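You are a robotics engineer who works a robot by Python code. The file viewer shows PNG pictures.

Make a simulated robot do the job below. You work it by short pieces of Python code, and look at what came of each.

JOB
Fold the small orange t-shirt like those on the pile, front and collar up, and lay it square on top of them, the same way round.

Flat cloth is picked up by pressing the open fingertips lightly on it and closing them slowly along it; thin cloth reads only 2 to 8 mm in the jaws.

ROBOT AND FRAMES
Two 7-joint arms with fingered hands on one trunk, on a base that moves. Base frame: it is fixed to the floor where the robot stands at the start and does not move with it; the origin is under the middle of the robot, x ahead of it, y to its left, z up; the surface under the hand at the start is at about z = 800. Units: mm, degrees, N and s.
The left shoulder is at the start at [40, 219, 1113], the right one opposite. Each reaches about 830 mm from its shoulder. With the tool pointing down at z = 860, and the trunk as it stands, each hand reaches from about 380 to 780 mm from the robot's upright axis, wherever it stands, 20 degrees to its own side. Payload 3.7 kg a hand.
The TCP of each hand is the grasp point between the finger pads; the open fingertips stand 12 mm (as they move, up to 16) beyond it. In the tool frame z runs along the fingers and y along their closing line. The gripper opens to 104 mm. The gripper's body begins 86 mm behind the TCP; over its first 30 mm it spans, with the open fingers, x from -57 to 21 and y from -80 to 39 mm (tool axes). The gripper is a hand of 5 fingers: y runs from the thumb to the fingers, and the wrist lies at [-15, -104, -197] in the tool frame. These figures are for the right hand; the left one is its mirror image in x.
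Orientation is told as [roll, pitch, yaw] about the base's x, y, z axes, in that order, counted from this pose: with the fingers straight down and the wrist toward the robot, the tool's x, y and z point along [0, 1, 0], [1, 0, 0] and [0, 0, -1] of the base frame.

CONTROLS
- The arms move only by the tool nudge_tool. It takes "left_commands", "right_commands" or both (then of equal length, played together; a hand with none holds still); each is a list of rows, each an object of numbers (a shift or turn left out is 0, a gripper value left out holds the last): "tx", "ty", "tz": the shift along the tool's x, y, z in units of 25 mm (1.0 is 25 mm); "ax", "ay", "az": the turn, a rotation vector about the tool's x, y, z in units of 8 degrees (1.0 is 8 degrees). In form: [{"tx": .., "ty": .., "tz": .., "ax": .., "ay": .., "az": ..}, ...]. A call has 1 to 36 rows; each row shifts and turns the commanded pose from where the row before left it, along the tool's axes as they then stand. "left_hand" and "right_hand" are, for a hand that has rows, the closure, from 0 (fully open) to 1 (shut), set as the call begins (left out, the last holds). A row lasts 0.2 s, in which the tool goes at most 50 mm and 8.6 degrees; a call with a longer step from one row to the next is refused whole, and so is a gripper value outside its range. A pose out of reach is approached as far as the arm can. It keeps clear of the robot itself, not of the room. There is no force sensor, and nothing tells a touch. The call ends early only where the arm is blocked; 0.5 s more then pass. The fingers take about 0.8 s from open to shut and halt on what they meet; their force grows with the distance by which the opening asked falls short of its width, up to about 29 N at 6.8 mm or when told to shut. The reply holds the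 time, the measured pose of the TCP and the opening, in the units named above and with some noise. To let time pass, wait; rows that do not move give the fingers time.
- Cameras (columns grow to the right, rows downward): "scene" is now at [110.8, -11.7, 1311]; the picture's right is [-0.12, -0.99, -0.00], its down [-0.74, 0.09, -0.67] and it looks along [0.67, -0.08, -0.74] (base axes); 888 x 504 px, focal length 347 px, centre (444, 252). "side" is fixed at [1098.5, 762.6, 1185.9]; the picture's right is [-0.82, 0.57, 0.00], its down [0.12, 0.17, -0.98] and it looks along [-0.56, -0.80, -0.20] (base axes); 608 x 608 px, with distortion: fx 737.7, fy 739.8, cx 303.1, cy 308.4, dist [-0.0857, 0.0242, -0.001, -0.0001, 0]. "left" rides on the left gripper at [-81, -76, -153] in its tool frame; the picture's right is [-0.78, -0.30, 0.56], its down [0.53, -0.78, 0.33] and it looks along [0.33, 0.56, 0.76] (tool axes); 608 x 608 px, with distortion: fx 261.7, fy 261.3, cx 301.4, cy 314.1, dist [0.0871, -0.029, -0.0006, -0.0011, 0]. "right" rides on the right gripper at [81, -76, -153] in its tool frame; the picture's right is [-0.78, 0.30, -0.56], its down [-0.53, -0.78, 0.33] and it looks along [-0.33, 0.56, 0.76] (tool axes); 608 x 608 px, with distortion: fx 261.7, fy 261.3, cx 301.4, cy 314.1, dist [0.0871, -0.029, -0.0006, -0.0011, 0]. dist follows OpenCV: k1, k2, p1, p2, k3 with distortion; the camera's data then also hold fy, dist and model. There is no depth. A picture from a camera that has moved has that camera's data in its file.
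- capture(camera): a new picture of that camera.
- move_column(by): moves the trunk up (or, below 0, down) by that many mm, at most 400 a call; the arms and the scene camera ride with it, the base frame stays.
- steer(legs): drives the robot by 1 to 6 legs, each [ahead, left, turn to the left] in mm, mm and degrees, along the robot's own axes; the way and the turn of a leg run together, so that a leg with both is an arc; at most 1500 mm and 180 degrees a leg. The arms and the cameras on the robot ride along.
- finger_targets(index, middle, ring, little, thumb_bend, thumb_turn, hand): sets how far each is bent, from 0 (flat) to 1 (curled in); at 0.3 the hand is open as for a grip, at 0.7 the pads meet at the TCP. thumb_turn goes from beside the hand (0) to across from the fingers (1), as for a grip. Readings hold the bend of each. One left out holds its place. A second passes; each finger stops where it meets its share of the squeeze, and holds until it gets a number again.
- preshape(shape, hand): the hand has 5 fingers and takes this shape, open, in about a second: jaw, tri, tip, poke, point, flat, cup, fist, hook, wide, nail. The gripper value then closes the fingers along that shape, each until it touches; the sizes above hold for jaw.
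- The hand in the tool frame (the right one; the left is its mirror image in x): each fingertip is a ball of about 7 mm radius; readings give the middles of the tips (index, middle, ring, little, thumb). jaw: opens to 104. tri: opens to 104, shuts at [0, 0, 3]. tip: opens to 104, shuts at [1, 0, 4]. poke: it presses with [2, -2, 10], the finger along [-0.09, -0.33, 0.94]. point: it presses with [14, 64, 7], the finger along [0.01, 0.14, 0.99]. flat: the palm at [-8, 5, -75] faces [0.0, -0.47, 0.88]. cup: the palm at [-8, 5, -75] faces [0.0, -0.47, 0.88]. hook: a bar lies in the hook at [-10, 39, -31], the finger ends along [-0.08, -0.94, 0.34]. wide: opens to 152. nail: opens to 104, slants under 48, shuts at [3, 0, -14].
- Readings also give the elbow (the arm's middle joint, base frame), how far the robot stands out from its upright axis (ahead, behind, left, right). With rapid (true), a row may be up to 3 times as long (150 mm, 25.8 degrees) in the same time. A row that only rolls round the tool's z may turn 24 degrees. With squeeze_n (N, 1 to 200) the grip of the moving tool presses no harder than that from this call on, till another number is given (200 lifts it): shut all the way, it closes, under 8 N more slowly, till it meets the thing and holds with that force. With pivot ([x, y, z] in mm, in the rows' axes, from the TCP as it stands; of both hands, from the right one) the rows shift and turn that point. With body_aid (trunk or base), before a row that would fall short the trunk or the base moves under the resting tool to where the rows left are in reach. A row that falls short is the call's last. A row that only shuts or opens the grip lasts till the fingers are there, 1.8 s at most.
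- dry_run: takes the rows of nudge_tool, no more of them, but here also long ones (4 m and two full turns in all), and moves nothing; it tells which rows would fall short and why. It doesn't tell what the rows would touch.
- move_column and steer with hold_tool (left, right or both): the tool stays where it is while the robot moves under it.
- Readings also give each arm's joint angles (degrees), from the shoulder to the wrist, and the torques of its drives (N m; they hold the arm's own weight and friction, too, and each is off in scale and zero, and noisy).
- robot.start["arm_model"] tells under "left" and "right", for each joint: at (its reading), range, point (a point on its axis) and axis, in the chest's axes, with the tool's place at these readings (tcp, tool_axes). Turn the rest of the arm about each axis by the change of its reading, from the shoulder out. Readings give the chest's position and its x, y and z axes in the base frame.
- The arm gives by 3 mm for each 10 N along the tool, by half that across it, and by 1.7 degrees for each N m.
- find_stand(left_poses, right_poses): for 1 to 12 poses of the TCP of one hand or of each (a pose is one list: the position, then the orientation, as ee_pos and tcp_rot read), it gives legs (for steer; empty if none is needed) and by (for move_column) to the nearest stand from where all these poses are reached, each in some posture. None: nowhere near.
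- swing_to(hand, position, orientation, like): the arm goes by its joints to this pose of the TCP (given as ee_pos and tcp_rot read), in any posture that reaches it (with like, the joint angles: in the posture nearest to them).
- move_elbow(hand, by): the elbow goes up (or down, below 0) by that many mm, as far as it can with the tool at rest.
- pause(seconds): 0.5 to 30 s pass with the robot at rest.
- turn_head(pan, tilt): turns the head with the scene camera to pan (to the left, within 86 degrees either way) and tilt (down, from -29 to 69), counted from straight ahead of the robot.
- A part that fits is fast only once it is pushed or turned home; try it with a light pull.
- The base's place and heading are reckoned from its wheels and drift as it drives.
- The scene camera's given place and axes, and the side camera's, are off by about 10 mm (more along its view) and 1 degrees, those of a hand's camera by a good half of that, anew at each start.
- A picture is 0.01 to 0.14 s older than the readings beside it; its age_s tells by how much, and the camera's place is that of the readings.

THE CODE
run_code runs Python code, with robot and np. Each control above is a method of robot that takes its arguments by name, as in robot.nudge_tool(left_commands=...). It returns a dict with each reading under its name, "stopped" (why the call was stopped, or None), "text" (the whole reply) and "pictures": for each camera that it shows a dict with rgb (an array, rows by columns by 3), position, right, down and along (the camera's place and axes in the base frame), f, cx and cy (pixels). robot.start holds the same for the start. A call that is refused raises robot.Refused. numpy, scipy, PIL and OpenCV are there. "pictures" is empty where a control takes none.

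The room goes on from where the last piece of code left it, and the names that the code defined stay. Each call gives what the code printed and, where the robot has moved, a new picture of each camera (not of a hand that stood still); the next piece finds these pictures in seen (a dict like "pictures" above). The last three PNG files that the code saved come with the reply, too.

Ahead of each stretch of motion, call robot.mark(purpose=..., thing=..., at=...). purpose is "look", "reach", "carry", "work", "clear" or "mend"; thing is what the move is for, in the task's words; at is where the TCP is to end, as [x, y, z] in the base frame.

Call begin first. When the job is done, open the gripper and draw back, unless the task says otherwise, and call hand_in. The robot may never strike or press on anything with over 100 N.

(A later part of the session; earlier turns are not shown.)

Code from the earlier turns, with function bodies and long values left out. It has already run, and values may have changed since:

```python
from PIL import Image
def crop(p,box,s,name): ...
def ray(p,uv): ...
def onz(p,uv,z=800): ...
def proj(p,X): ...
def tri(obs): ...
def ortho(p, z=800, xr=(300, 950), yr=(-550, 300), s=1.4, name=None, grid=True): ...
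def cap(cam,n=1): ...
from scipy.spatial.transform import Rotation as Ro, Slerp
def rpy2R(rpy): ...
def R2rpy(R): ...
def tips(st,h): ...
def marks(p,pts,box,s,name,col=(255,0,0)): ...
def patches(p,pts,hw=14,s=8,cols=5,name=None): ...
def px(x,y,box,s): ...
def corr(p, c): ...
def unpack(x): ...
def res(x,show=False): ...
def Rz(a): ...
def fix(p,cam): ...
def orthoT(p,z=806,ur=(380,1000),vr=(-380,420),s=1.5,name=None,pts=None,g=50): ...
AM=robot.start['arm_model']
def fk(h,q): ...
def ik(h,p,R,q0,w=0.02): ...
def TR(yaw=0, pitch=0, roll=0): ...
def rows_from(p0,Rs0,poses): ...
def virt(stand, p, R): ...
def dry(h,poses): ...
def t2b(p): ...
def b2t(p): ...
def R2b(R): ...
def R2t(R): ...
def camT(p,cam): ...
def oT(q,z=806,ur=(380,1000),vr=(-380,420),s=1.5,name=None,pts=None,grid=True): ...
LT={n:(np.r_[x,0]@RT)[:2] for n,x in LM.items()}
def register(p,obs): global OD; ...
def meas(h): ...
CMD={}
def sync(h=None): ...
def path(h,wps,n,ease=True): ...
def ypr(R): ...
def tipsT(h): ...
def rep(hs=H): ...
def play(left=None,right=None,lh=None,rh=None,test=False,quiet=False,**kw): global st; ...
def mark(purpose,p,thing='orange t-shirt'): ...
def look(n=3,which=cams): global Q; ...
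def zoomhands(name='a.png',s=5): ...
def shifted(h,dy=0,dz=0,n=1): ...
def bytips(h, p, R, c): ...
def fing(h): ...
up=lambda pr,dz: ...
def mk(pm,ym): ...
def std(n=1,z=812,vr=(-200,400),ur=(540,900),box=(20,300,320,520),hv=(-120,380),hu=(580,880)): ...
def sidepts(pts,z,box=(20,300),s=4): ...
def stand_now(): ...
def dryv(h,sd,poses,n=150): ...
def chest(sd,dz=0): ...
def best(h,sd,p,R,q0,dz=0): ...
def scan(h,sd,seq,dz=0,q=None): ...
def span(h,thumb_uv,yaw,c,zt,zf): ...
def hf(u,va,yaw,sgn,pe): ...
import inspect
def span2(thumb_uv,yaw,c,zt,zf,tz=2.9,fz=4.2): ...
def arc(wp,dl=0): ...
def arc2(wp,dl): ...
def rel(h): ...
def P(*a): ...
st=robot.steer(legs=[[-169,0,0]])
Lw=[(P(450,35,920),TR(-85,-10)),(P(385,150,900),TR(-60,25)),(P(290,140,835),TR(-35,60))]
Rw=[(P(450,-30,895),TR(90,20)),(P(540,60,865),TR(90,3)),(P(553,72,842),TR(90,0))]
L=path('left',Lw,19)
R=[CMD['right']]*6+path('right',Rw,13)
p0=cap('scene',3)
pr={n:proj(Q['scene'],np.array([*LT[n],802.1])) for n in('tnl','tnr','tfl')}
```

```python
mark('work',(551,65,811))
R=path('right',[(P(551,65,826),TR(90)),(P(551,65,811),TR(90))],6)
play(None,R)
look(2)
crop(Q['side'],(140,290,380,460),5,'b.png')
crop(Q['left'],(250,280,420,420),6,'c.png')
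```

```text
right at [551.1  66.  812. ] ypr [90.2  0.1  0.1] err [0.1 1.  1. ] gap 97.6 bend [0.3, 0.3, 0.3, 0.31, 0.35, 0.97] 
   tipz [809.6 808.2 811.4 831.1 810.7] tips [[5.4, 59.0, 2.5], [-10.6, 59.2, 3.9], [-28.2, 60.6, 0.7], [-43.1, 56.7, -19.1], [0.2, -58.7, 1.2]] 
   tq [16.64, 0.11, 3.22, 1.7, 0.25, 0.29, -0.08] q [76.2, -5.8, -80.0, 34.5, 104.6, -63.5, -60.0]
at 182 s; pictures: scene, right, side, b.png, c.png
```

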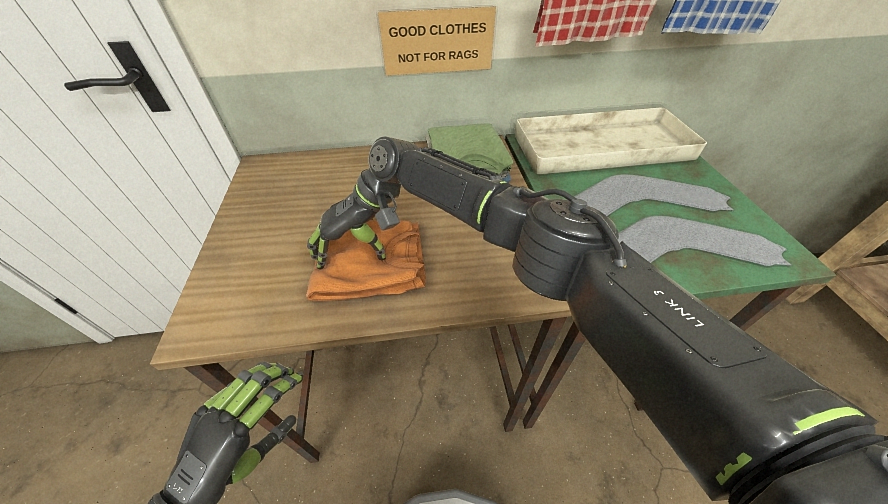

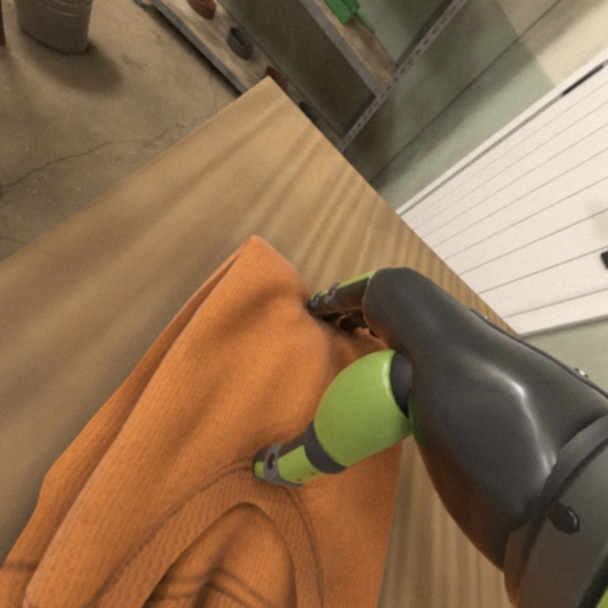

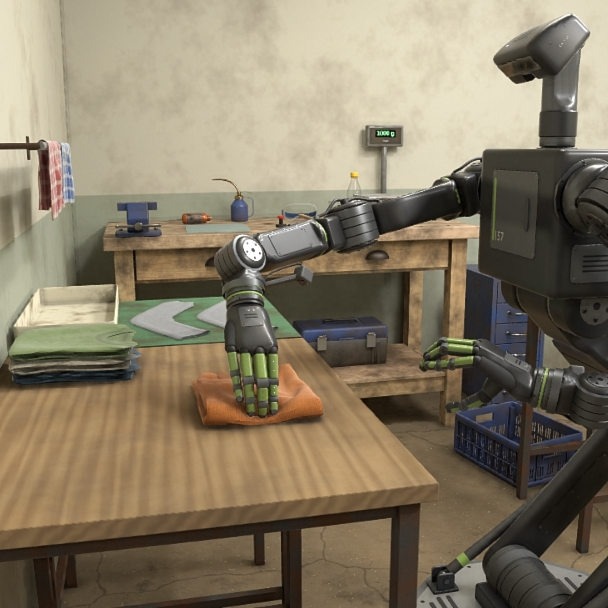

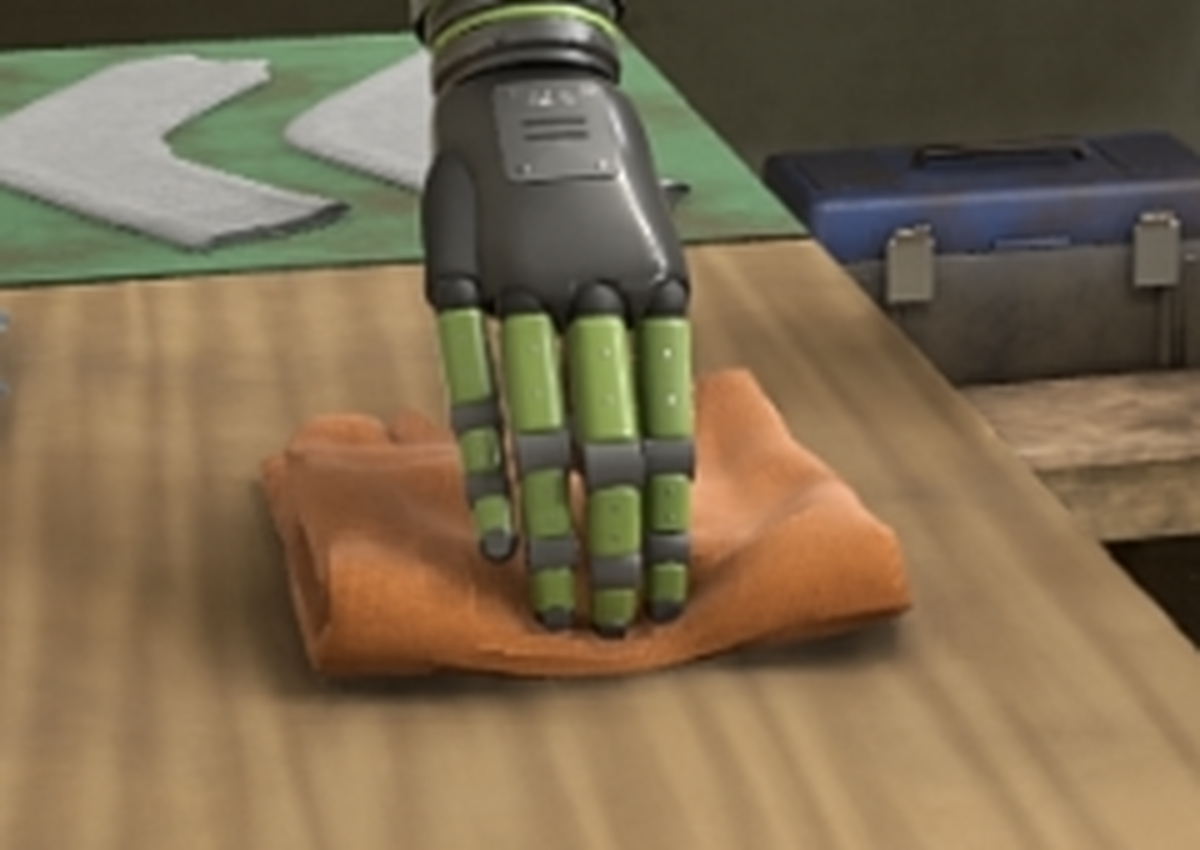

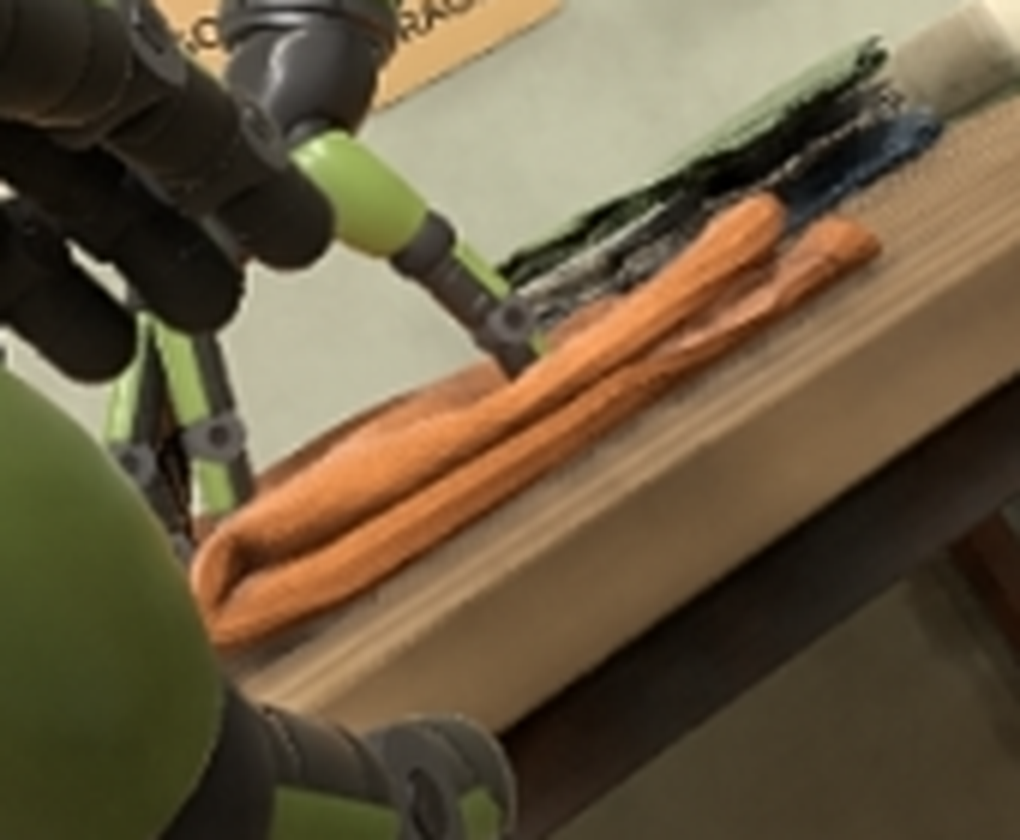

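```python
mark('work',(476,-3,810))
R=[(P(551,65,809.6),TR(90))]
c=CMD['right']; CMD['right']=R[0]; R+=path('right',[(P(533,35,809.6),TR(45))],8); CMD['right']=c
if play(None,R,test=True): play(None,R)
look(2)
oT(Q['scene'],z=812,ur=(330,730),vr=(-200,250),s=2.5,name='a.png')
crop(Q['side'],(140,290,420,460),4.5,'b.png')
crop(Q['left'],(250,280,420,420),6,'c.png')
```

```text
every row is in reach
right at [533.1  35.5 810.6] ypr [45.3 -0.1 -0.4] err [0.1 0.5 1. ] gap 92.5 bend [0.32, 0.3, 0.29, 0.31, 0.37, 0.97] 
   tipz [808.4 806.1 810.  829.9 808.4] tips [[6.2, 57.6, 2.1], [-10.9, 59.4, 4.5], [-28.2, 60.6, 0.7], [-43.1, 56.7, -19.1], [1.3, -55.2, 2.3]] 
   tq [14.38, 0.46, 5.97, 0.52, -0.17, 0.35, -0.03] q [82.0, 11.2, -98.0, 76.7, 66.7, -45.3, 29.2]
at 190 s; pictures: scene, right, side, a.png, b.png, c.png
```

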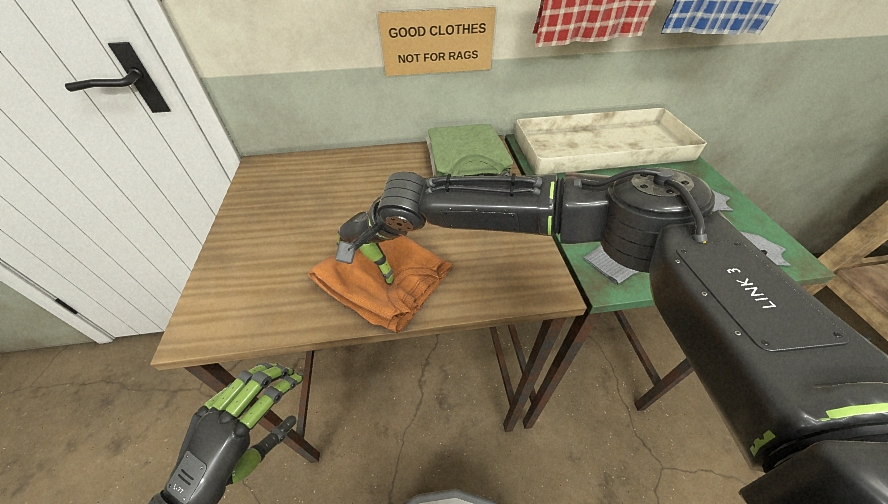

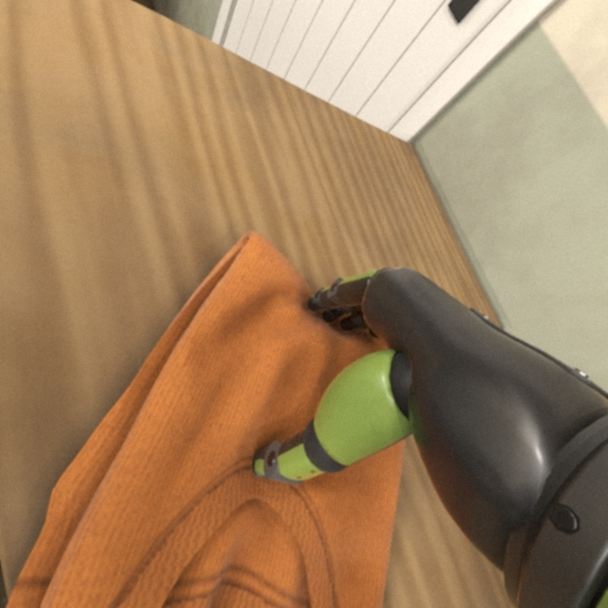

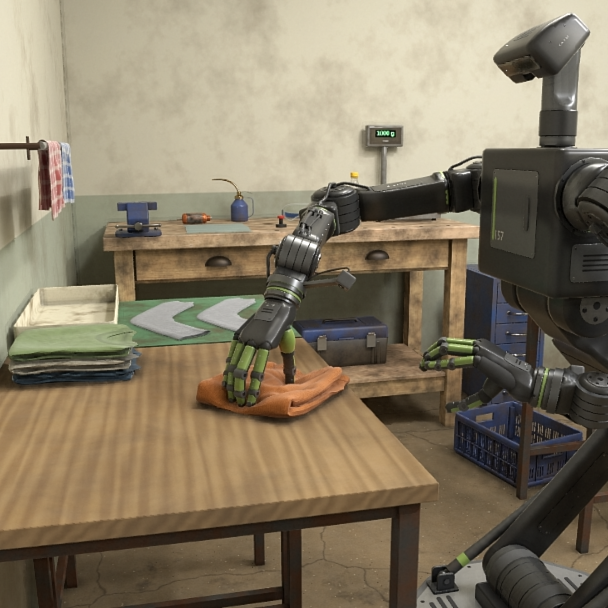

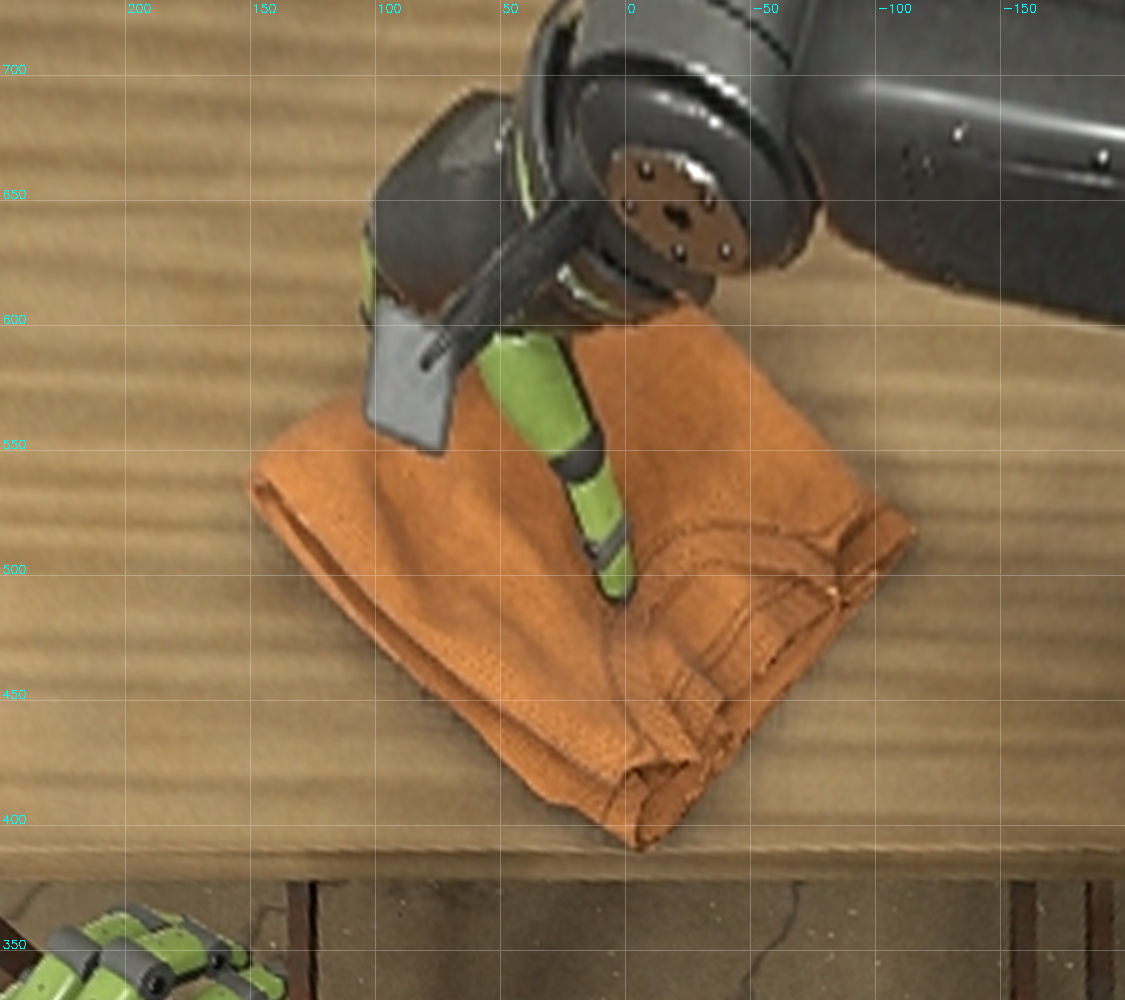

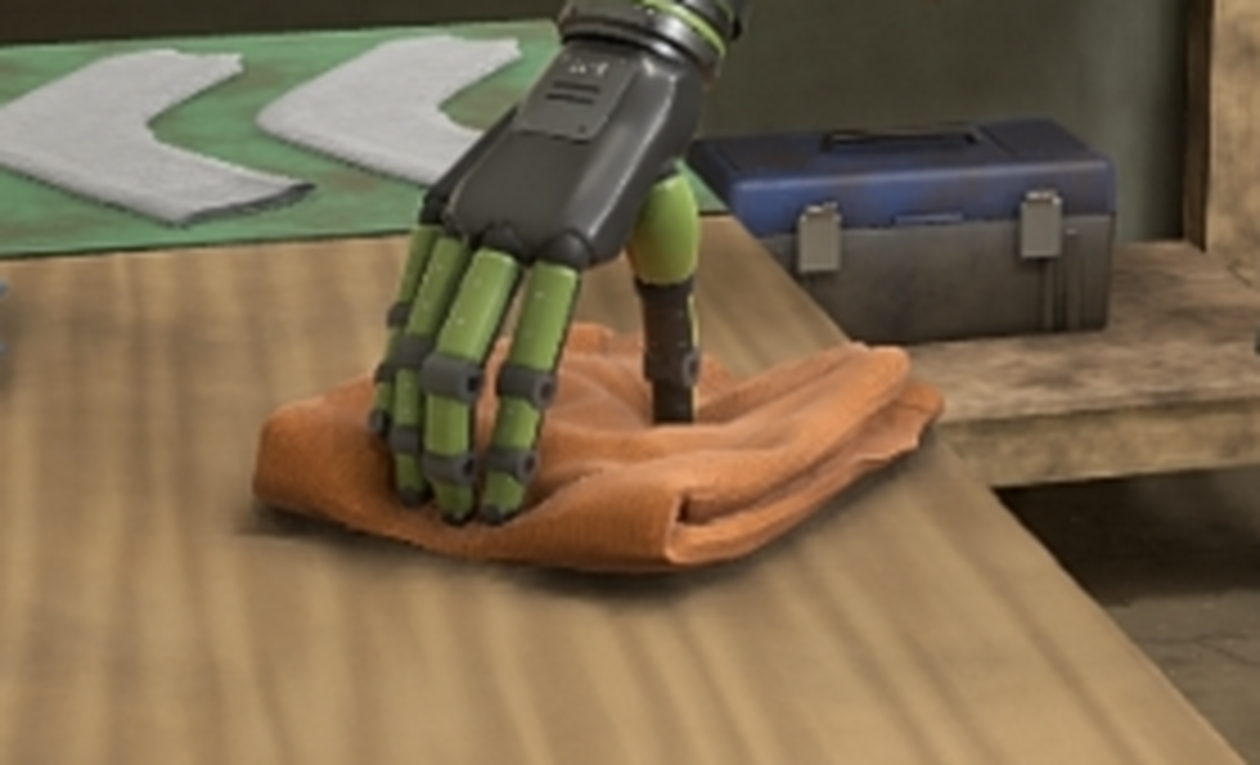

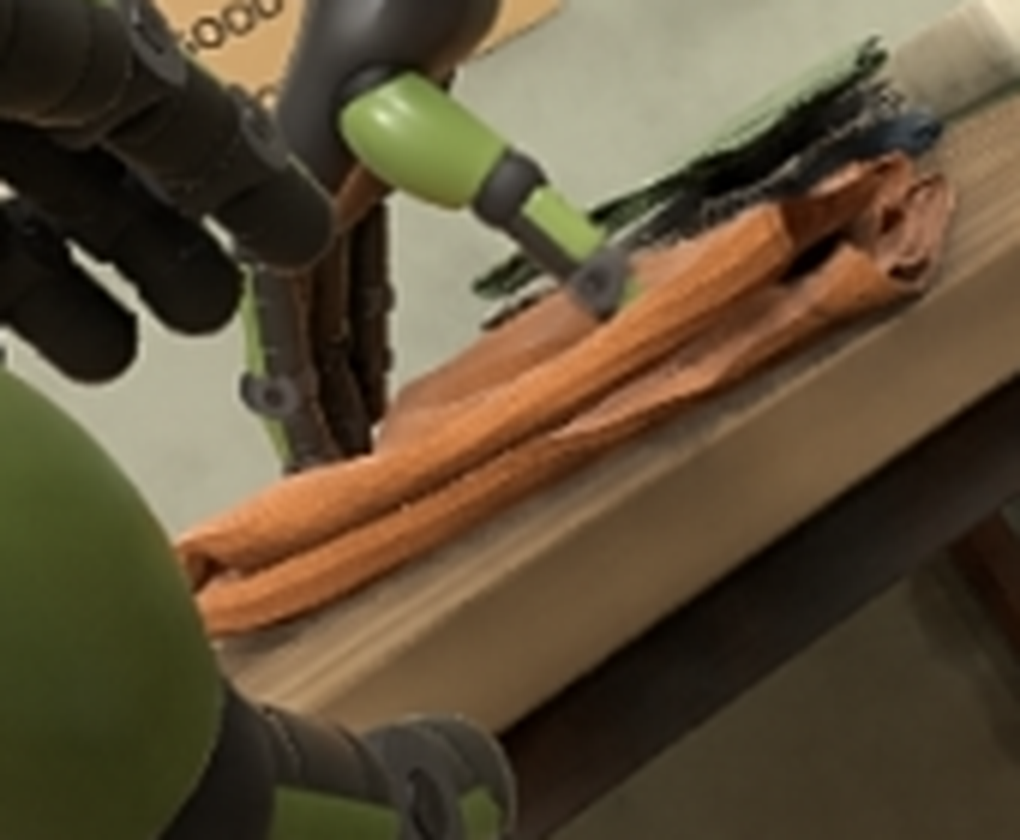

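```python
Qprev=dict(Q)
R=path('right',[(P(515,14,809.3),TR(15)),(P(500,3,809.2),TR(1)),(P(478,-3,809.2),TR(-1))],12)
if play(None,R,test=True): play(None,R)
look(2)
oT(Q['scene'],z=812,ur=(300,700),vr=(-200,250),s=2.5,name='a.png')
crop(Q['side'],(180,290,460,460),4.5,'b.png')
crop(Q['left'],(280,220,480,420),5,'c.png')
```

```text
every row is in reach
right at [478.4  -2.3 810.8] ypr [-0.8  0.3  0.1] err [0.4 0.7 1.6] gap 89.8 bend [0.32, 0.3, 0.29, 0.31, 0.38, 0.97] 
   tipz [809.8 807.3 810.4 830.1 809.4] tips [[5.9, 58.5, 1.3], [-10.9, 59.5, 3.8], [-28.2, 60.6, 0.7], [-43.1, 56.7, -19.1], [1.8, -55.1, 1.1]] 
   tq [13.8, 0.18, 5.16, 0.74, -0.36, -0.22, -0.19] q [80.0, 11.3, -98.1, 96.3, 41.2, -80.8, 92.7]
at 201 s; pictures: scene, right, side, a.png, b.png, c.png
```

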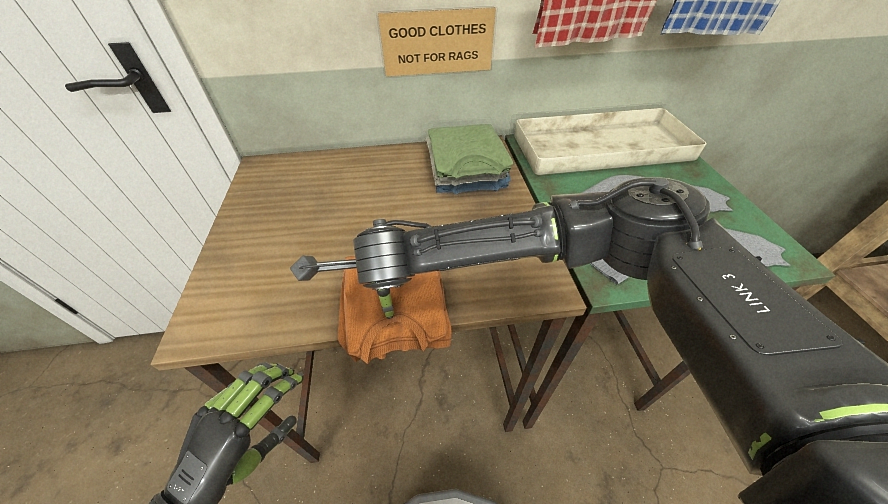

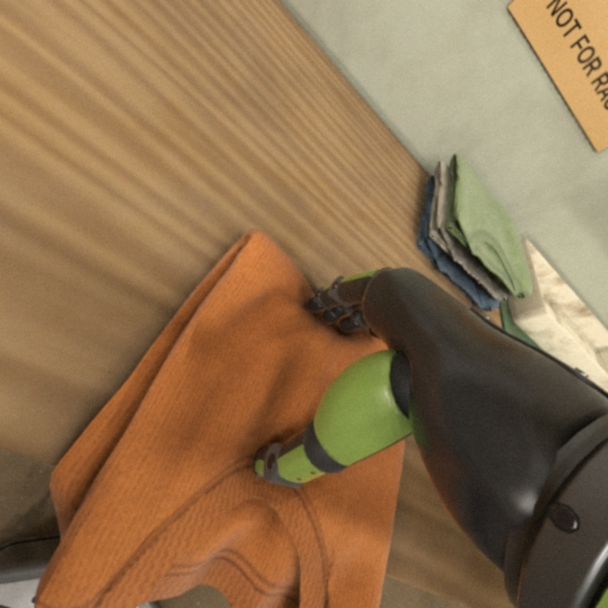

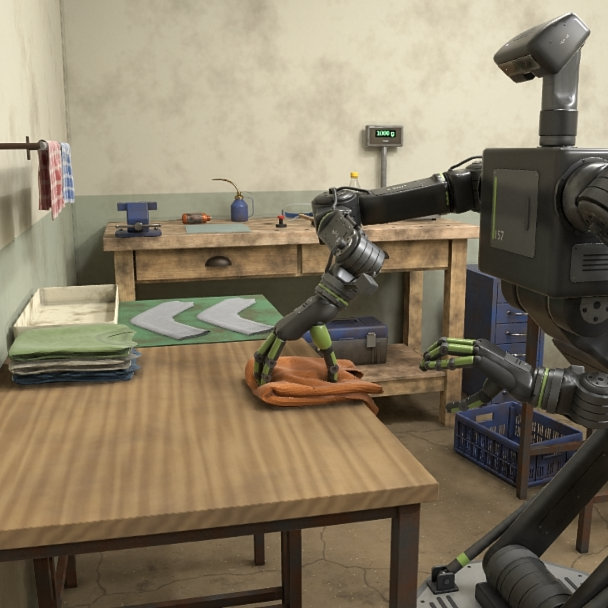

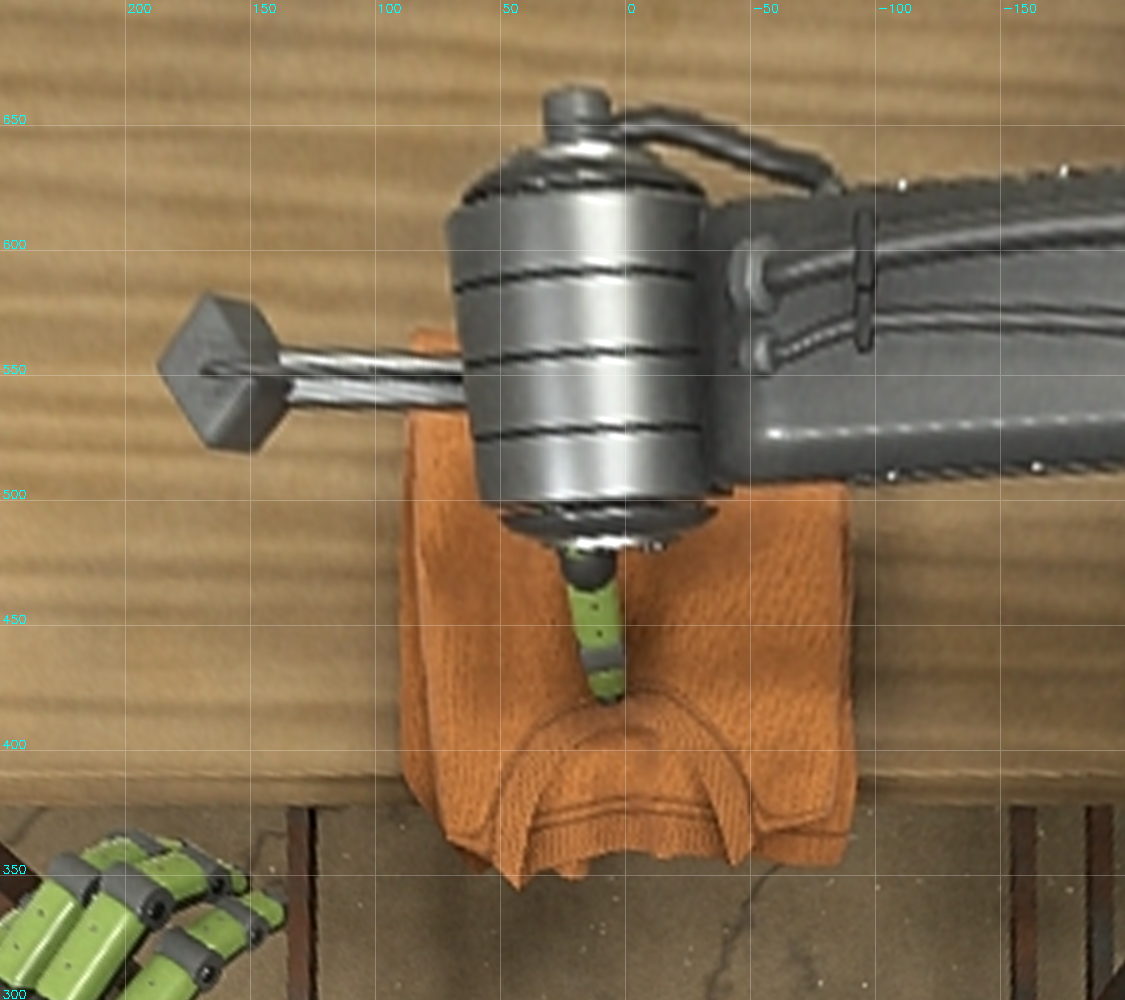

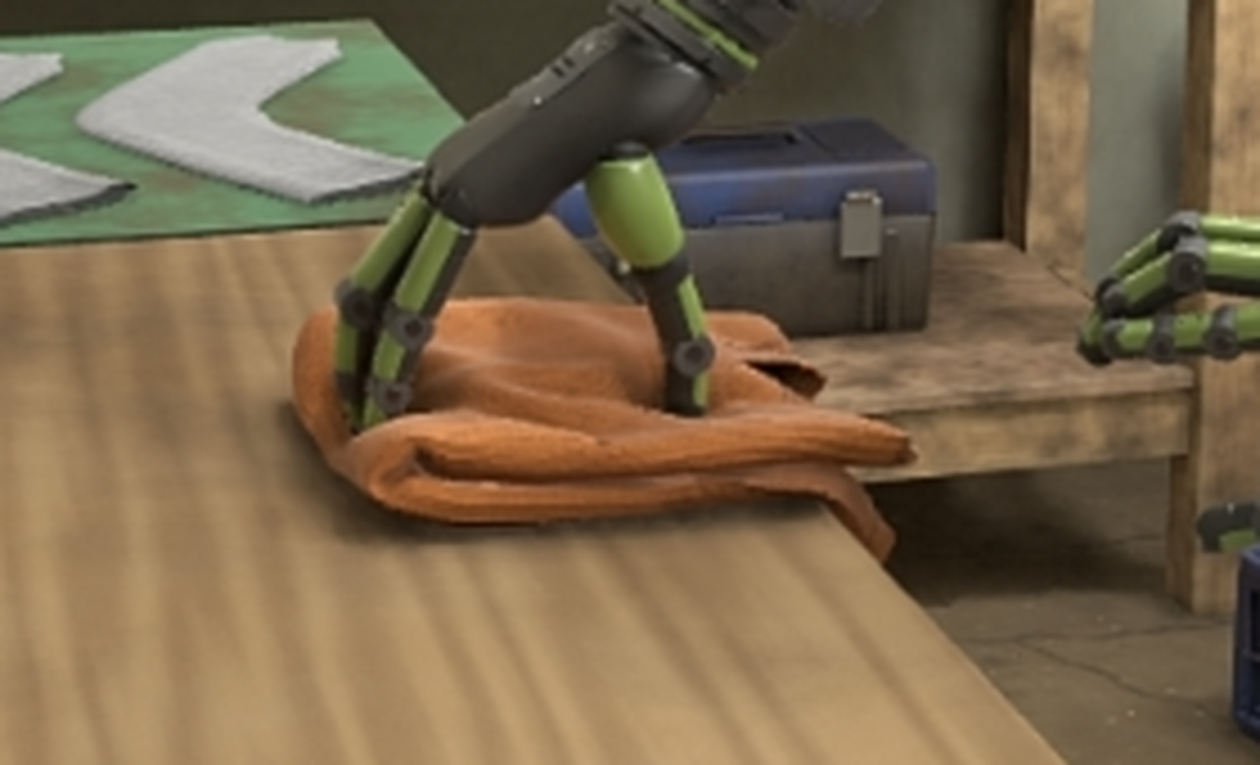

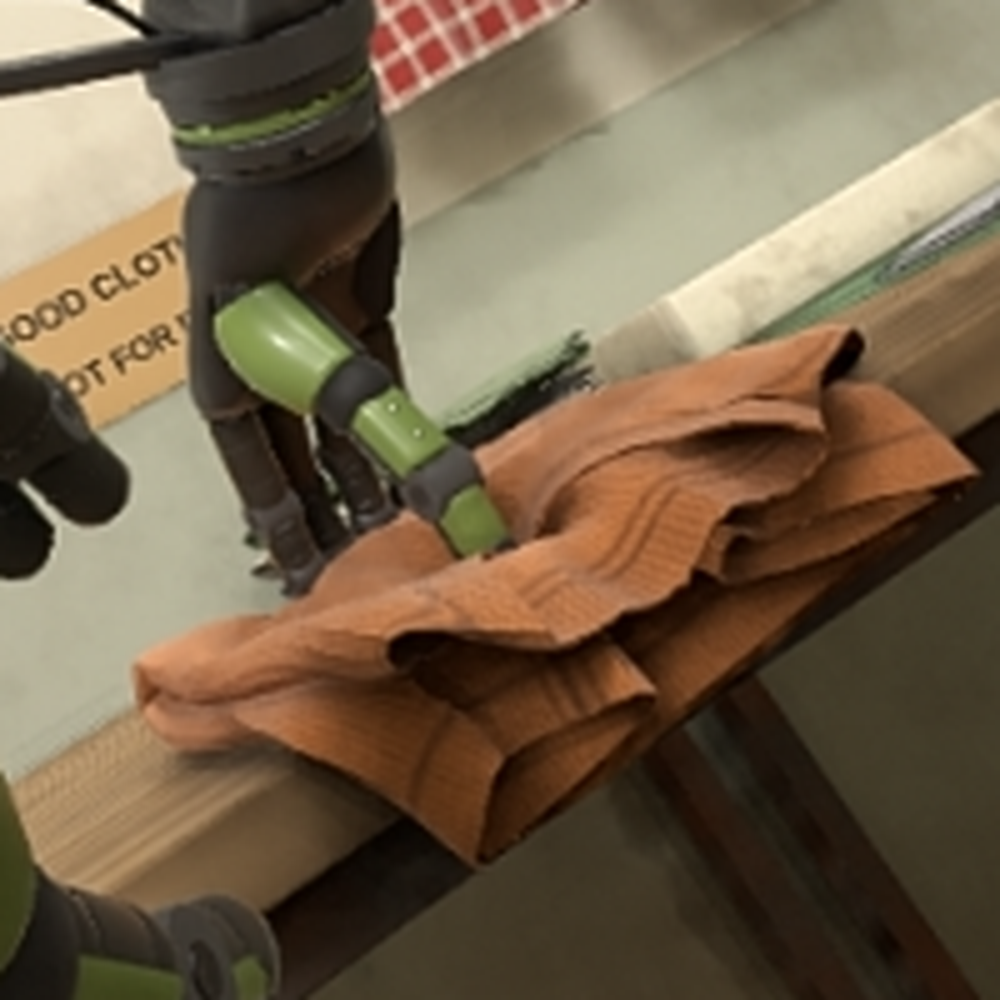

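```python
def RY(a): return Ro.from_euler('y',a,degrees=True).as_matrix()
GY,GP=25,75
def GR(h,a=0): return RY(a)@TR(-GY if h=='left' else GY,GP)
print(ypr(GR('left',45)),GR('left',45)[:,2])
sd=stand_now()
for h,s in(('left',1),('right',-1)):
    seq=[(P(330,s*85,805),GR(h)),(P(395,s*58,805),GR(h)),(P(420,s*58,920),GR(h,25)),(P(500,s*58,1010),GR(h,45)),(P(540,s*58,1090),GR(h,45))]
    if h=='right': seq=[(P(478,-5,870),TR(0,5)),(P(390,-90,905),TR(15,35))]+seq
    q=scan(h,sd,seq)
    sd2=(200,-110,-1)
    seq=[(P(755,-130+s*58,1090),GR(h,45)),(P(925,-197+s*58,1060),GR(h,45)),(P(850,-197+s*58,990),GR(h,35)),(P(772,-197+s*58,897),GR(h,18)),(P(690,-197+s*75,897),GR(h,18))]
    scan(h,sd2,seq,q=q);print()
Rw=[(P(478,-4,850),TR(-1,2)),(P(450,-35,895),TR(6,15)),(P(375,-90,900),TR(17,42)),(P(305,-105,812),GR('right'))]
R=path('right',Rw,16)
play(None,R,test=True)
```

```text
[ -7.34  31.14 -20.44] [ 0.44 -0.41 -0.8 ]
[330.  85. 805.] [-25.  75.  -0.] q [ -35.   -2.    3.  112.  142.  -45. -139.] margin 21 err 0.0 elbow [-141.  174.  842.] w [139. 190. 755.]
[395.  58. 805.] [-25.  75.  -0.] q [ -24.   -2.   -2.  106.  141.  -37. -140.] margin 21 err 0.0 elbow [-83. 174. 814.] w [204. 163. 755.]
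[420.  58. 920.] [-10.  51. -16.] q [ 30.  58. -66. 138. 142.  51. -83.] margin 6 err 0.0 elbow [129. 440. 958.] w [226. 163. 955.]
[ 500.   58. 1010.] [ -7.  31. -20.] q [ 141.   31. -156.  128.  174.   41.  -20.] margin -10 err 0.1 elbow [ 215.  336. 1317.] w [ 330.  164. 1110.]
[ 540.   58. 1090.] [ -7.  31. -20.] q [ 155.   16. -165.  117.  162.   26.    9.] margin -18 err 0.0 elbow [ 173.  266. 1382.] w [ 370.  164. 1190.]
[ 755.  -72. 1090.] [ -7.  31. -20.] q [ 156.    2. -165.  116.  165.   29.   21.] margin -18 err 0.0 elbow [ 390.  112. 1394.] w [ 585.   34. 1190.]
[ 925. -139. 1060.] [ -7.  31. -20.] q [ 126.   -6. -162.   66.  156.    9.   29.] margin -15 err 0.1 elbow [ 507.   65. 1282.] w [ 755.  -33. 1160.]
[ 850. -139.  990.] [ -8.  41. -19.] q [ 110.   17. -129.   93.  180.   43.  -39.] margin -16 err 0.1 elbow [ 536.  184. 1207.] w [ 665.  -33. 1059.]
[ 772. -139.  897.] [-12.  58. -14.] q [  71.   28. -106.  102.  140.   63.  -57.] margin 24 err 0.0 elbow [ 517.  234. 1014.] w [575. -34. 909.]
[ 690. -122.  897.] [-12.  58. -14.] q [  68.   33. -109.  118.  136.   74.  -64.] margin 26 err 0.0 elbow [ 497.  262. 1001.] w [493. -17. 909.]

[478.  -5. 870.] [0. 5. 0.] q [ 85.  13. -95. 102.  42. -85.  93.] margin 30 err 0.0 elbow [ 331. -311. 1087.] w [ 357.  -20. 1057.]
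[390. -90. 905.] [15. 35.  0.] q [  77.   38. -107.  143.   -8.  -90.   97.] margin 1 err 0.0 elbow [ 271. -438. 1048.] w [ 202. -156. 1007.]
[330. -85. 805.] [25. 75.  0.] q [  42.   37. -120.  110.  -91.  -90.  121.] margin 25 err 0.0 elbow [ 186. -435.  911.] w [ 139. -191.  755.]
[395. -58. 805.] [25. 75.  0.] q [  46.   32. -115.  103.  -84.  -85.  125.] margin 30 err 0.0 elbow [ 213. -410.  914.] w [ 204. -164.  755.]
[420. -58. 920.] [10. 51. 16.] q [  68.   41. -107.  134.  -35.  -75.  110.] margin 10 err 0.0 elbow [ 250. -450. 1013.] w [ 226. -164.  955.]
[ 500.  -58. 1010.] [ 7. 31. 20.] q [ 92.  41. -93. 124.  22. -59.  99.] margin 20 err 0.0 elbow [ 270. -450. 1122.] w [ 330. -164. 1110.]
[ 540.  -58. 1090.] [ 7. 31. 20.] q [102.  38. -90. 113.  39. -54.  89.] margin 31 err 0.0 elbow [ 272. -439. 1169.] w [ 370. -164. 1190.]
[ 755. -188. 1090.] [ 7. 31. 20.] q [103.  48. -91. 115.  43. -48.  83.] margin 29 err 0.0 elbow [ 453. -554. 1164.] w [ 585. -294. 1190.]
[ 925. -255. 1060.] [ 7. 31. 20.] q [ 94.  36. -89.  70.  73. -26.  39.] margin 58 err 0.0 elbow [ 500. -503. 1134.] w [ 755. -361. 1160.]
[ 850. -255.  990.] [ 8. 41. 19.] q [ 63.  46. -62.  97.  26. -28.  60.] margin 47 err 0.0 elbow [ 443. -547. 1015.] w [ 665. -361. 1059.]
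[ 772. -255.  897.] [12. 58. 14.] q [ 15.  33. -26. 106.  -4. -11.  48.] margin 38 err 0.0 elbow [ 320. -495.  856.] w [ 575. -361.  909.]
[ 690. -272.  897.] [12. 58. 14.] q [ -3.  37. -17. 122.  -6. -11.  48.] margin 22 err 0.0 elbow [ 239. -514.  854.] w [ 493. -378.  909.]

every row is in reach
at 203 s; pictures: scene, side
```

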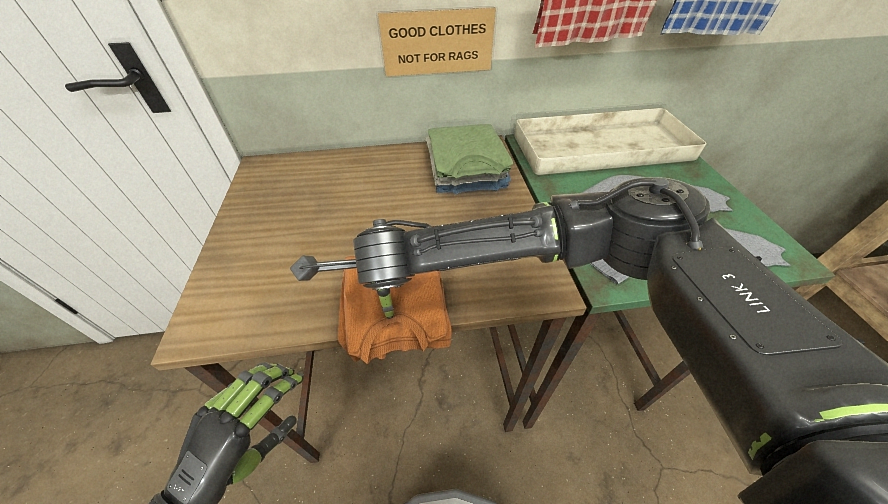

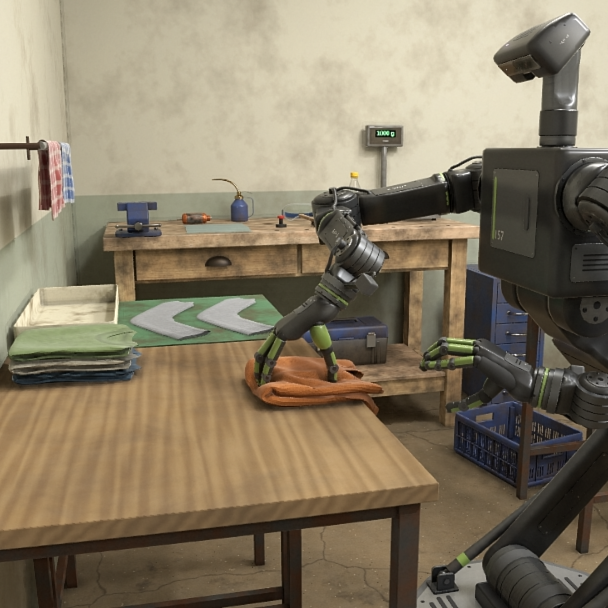

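```python
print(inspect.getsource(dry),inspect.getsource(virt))
sd=stand_now(); sd2=(200,-110,-1)
def seqs(h,s):
    a=[(P(330,s*85,805),GR(h)),(P(395,s*58,805),GR(h)),(P(420,s*58,920),GR(h,25)),(P(500,s*58,1010),GR(h,45)),(P(540,s*58,1090),GR(h,45))]
    b=[(P(925,-197+s*58,1060),GR(h,45)),(P(850,-197+s*58,990),GR(h,35)),(P(772,-197+s*58,897),GR(h,18)),(P(690,-197+s*75,897),GR(h,18))]
    if h=='right': a=Rw[:-1]+a
    return [virt(sd,p,R) for p,R in a]+[virt(sd2,p,R) for p,R in b]
for h,s in(('left',1),('right',-1)):
    S=seqs(h,s)
    r=dry(h,S); print(h,r['text'][:600]); print([k for k in r if k!='text'])
```

```text
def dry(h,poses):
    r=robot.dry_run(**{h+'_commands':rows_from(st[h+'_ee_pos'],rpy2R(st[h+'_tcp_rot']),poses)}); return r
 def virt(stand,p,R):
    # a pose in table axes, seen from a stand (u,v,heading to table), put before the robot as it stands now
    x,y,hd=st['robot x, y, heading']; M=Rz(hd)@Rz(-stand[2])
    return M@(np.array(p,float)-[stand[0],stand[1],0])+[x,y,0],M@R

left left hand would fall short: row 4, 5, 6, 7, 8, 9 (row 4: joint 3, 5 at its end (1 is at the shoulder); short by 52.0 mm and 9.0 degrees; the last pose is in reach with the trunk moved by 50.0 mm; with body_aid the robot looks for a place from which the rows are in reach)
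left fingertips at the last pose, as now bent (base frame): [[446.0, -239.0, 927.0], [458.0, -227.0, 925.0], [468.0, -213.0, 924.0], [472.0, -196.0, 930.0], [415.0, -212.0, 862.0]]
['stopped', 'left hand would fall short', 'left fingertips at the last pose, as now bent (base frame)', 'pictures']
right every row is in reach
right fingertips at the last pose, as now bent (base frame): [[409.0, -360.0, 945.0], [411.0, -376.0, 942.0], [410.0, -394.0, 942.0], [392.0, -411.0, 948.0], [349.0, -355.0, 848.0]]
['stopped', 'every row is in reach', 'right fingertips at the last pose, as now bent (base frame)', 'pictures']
at 206 s; pictures: scene, side
```

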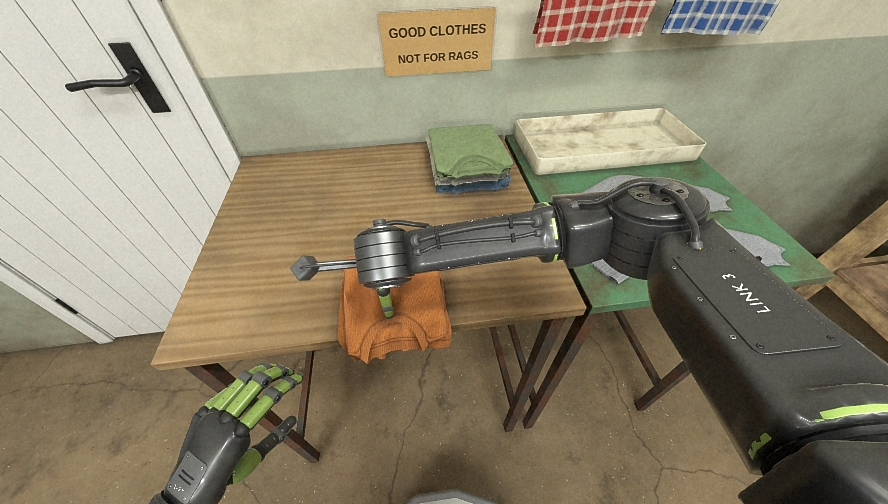

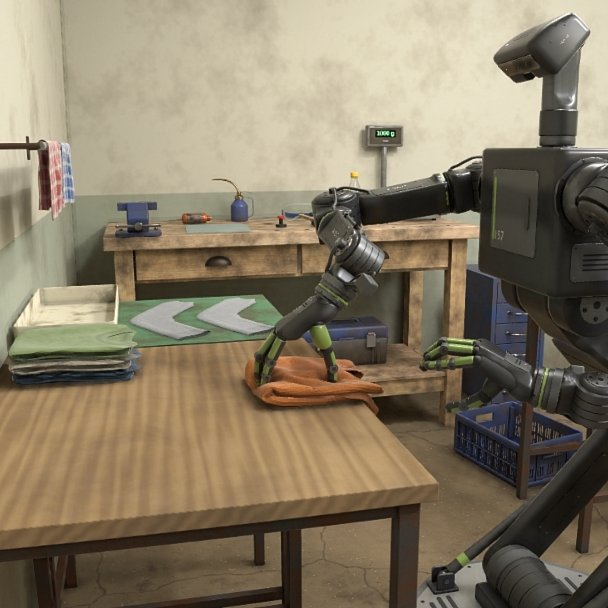

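```python
def seq2(h,s,gy,gp,dz1,dz2,sv=-110,amax=45,su=200):
    G=lambda a:RY(a)@TR(-s*gy,gp)
    sd2=(su,sv,-1)
    a=[(P(330,s*85,805),G(0)),(P(395,s*58,805),G(0)),(P(405,s*58,870),G(amax*0.3)),(P(440,s*58,940),G(amax*0.65)),(P(500,s*58,1010),G(amax)),(P(540,s*58,1090-dz1),G(amax))]
    b=[(P(925,-197+s*58,1060-dz2),G(amax)),(P(850,-197+s*58,990-dz2),G((amax+18)/2)),(P(772,-197+s*58,897-dz2),G(18)),(P(690,-197+s*75,897-dz2),G(18))]
    return [virt(sd,p,R) for p,R in a]+[virt(sd2,p,R) for p,R in b]
for gy in (25,35,45):
  for amax in (30,45):
    for dz,sv in ((0,-110),(80,-110),(80,-135)):
        r=dry('left',seq2('left',1,gy,75,dz,dz,sv,amax)); print(gy,amax,dz,sv,r['text'].split('\n')[0][:150])
```

```text
25 30 0 -110 left hand would fall short: row 6, 7, 8, 9, 10 (row 6: joint 3, 5 at its end (1 is at the shoulder); short by 69.0 mm and 1.0 degrees; the last pose i
25 30 80 -110 left hand would fall short: row 7, 8, 9, 10 (row 7: joint 3, 5 at its end (1 is at the shoulder); short by 32.0 mm and 1.0 degrees; another posture of
25 30 80 -135 left hand would fall short: row 9, 10 (row 9: the arm would meet the other arm; short by 121.0 mm and 6.0 degrees; another posture of the arm reaches 
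25 45 0 -110 left hand would fall short: row 5, 6, 7, 8, 9, 10 (row 5: joint 5 at its end (1 is at the shoulder); short by 75.0 mm and 13.0 degrees; the last pose 
25 45 80 -110 left hand would fall short: row 5, 6, 7, 8, 9, 10 (row 5: joint 5 at its end (1 is at the shoulder); short by 75.0 mm and 13.0 degrees; another postur
25 45 80 -135 left hand would fall short: row 5, 6, 7, 8, 9, 10 (row 5: joint 5 at its end (1 is at the shoulder); short by 75.0 mm and 13.0 degrees; another postur
35 30 0 -110 left hand would fall short: row 9, 10 (row 9: the arm would meet the other arm; short by 53.0 mm and 3.0 degrees; the last pose is in reach with the t
35 30 80 -110 left hand would fall short: row 9, 10 (row 9: the arm would meet the other arm; short by 122.0 mm and 6.0 degrees; another posture of the arm reaches 
35 30 80 -135 every row is in reach
35 45 0 -110 left hand would fall short: row 9, 10 (row 9: the arm would meet the other arm; short by 47.0 mm and 6.0 degrees; the last pose is in reach with the t
35 45 80 -110 left hand would fall short: row 9, 10 (row 9: the arm would meet the other arm; short by 104.0 mm and 12.0 degrees; another posture of the arm reaches
35 45 80 -135 every row is in reach
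45 30 0 -110 every row is in reach
45 30 80 -110 every row is in reach
45 30 80 -135 every row is in reach
45 45 0 -110 every row is in reach
45 45 80 -110 every row is in reach
45 45 80 -135 every row is in reach
at 215 s; pictures: scene, side
```

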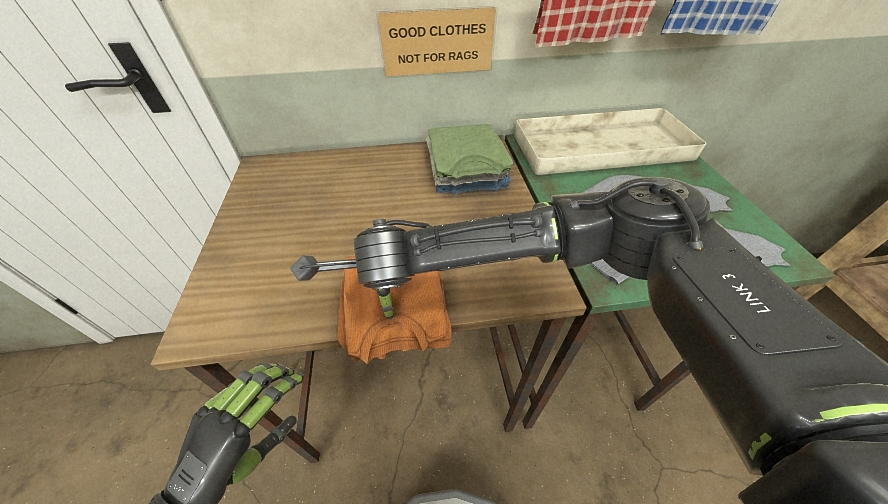

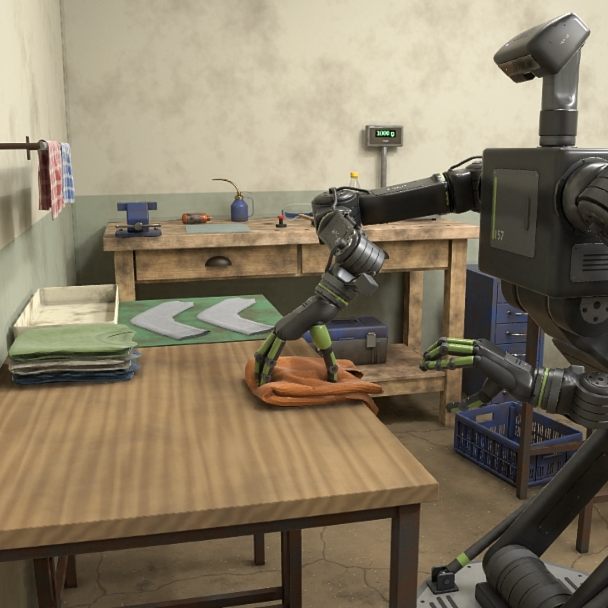

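```python
GY,GP=38,75
mark('reach',(325,-95,805))
Rw=[(P(478,-4,850),TR(-1,2)),(P(452,-35,895),TR(8,14)),(P(380,-95,900),TR(25,40)),(P(325,-108,840),TR(35,65)),(P(322,-100,803),GR('right'))]
R=path('right',Rw,18)
L=[CMD['left']]*10+path('left',[(P(322,98,808),GR('left'))],8)
if play(L,R,test=True): play(L,R,lh=0.0,rh=0.0)
look(3)
oT(Q['scene'],z=822,ur=(300,600),vr=(-160,160),s=3.5,name='a.png')
crop(Q['side'],(200,310,460,460),4.5,'b.png')
Image.fromarray(np.hstack([np.array(crop(Q['left'],(260,200,520,460),3.5,None)),np.array(crop(Q['right'],(88,200,348,460),3.5,None))])).save('c.png')
```

```text
every row is in reach
left at [322.   98.9 807.7] ypr [-37.9  74.9   0. ] err [-0.   0.9 -0.3] gap 98.3 bend [0.31, 0.3, 0.3, 0.3, 0.34, 0.97] 
   tipz [862.6 862.9 865.8 868.2 750.2] tips [[-6.1, 57.7, 3.2], [11.0, 58.2, 3.9], [28.8, 60.2, 0.2], [43.2, 57.5, -19.2], [0.2, -59.1, 1.7]] 
   tq [0.85, 2.93, 2.21, 5.86, 0.84, -0.61, 0.04] q [-32.1, 4.3, 9.0, 110.2, 135.9, -54.3, -122.8]
right at [ 321.6 -100.   803.1] ypr [38.2 75.3 -0.2] err [-0.4 -0.   0.1] gap 100.6 bend [0.32, 0.3, 0.29, 0.3, 0.3, 0.97] 
   tipz [858.4 859.7 861.6 862.8 745.7] tips [[5.8, 57.9, 2.7], [-10.9, 59.5, 3.8], [-28.2, 60.6, 0.7], [-43.1, 56.7, -19.1], [-0.2, -58.7, 2.3]] 
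   tq [7.68, 3.8, 3.36, 4.68, -0.78, -0.73, -0.09] q [45.5, 45.0, -122.0, 109.5, -101.2, -80.8, 135.0]
Traceback (most recent call last):
  File "code81", line 10, in <module>
    Image.fromarray(np.hstack([np.array(crop(Q['left'],(260,200,520,460),3.5,None)),np.array(crop(Q['right'],(88,200,348,460),3.5,None))])).save('c.png')
                                        ~~~~^^^^^^^^^^^^^^^^^^^^^^^^^^^^^^^^^^^^^^
  File "code1", line 10, in crop
    im=im.resize((int(im.width*s),int(im.height*s)),Image.LANCZOS); im.save(name)
                                                                    ~~~~~~~^^^^^^
ValueError: unknown file extension:
at 221 s; pictures: scene, right, left, side, a.png, b.png
```

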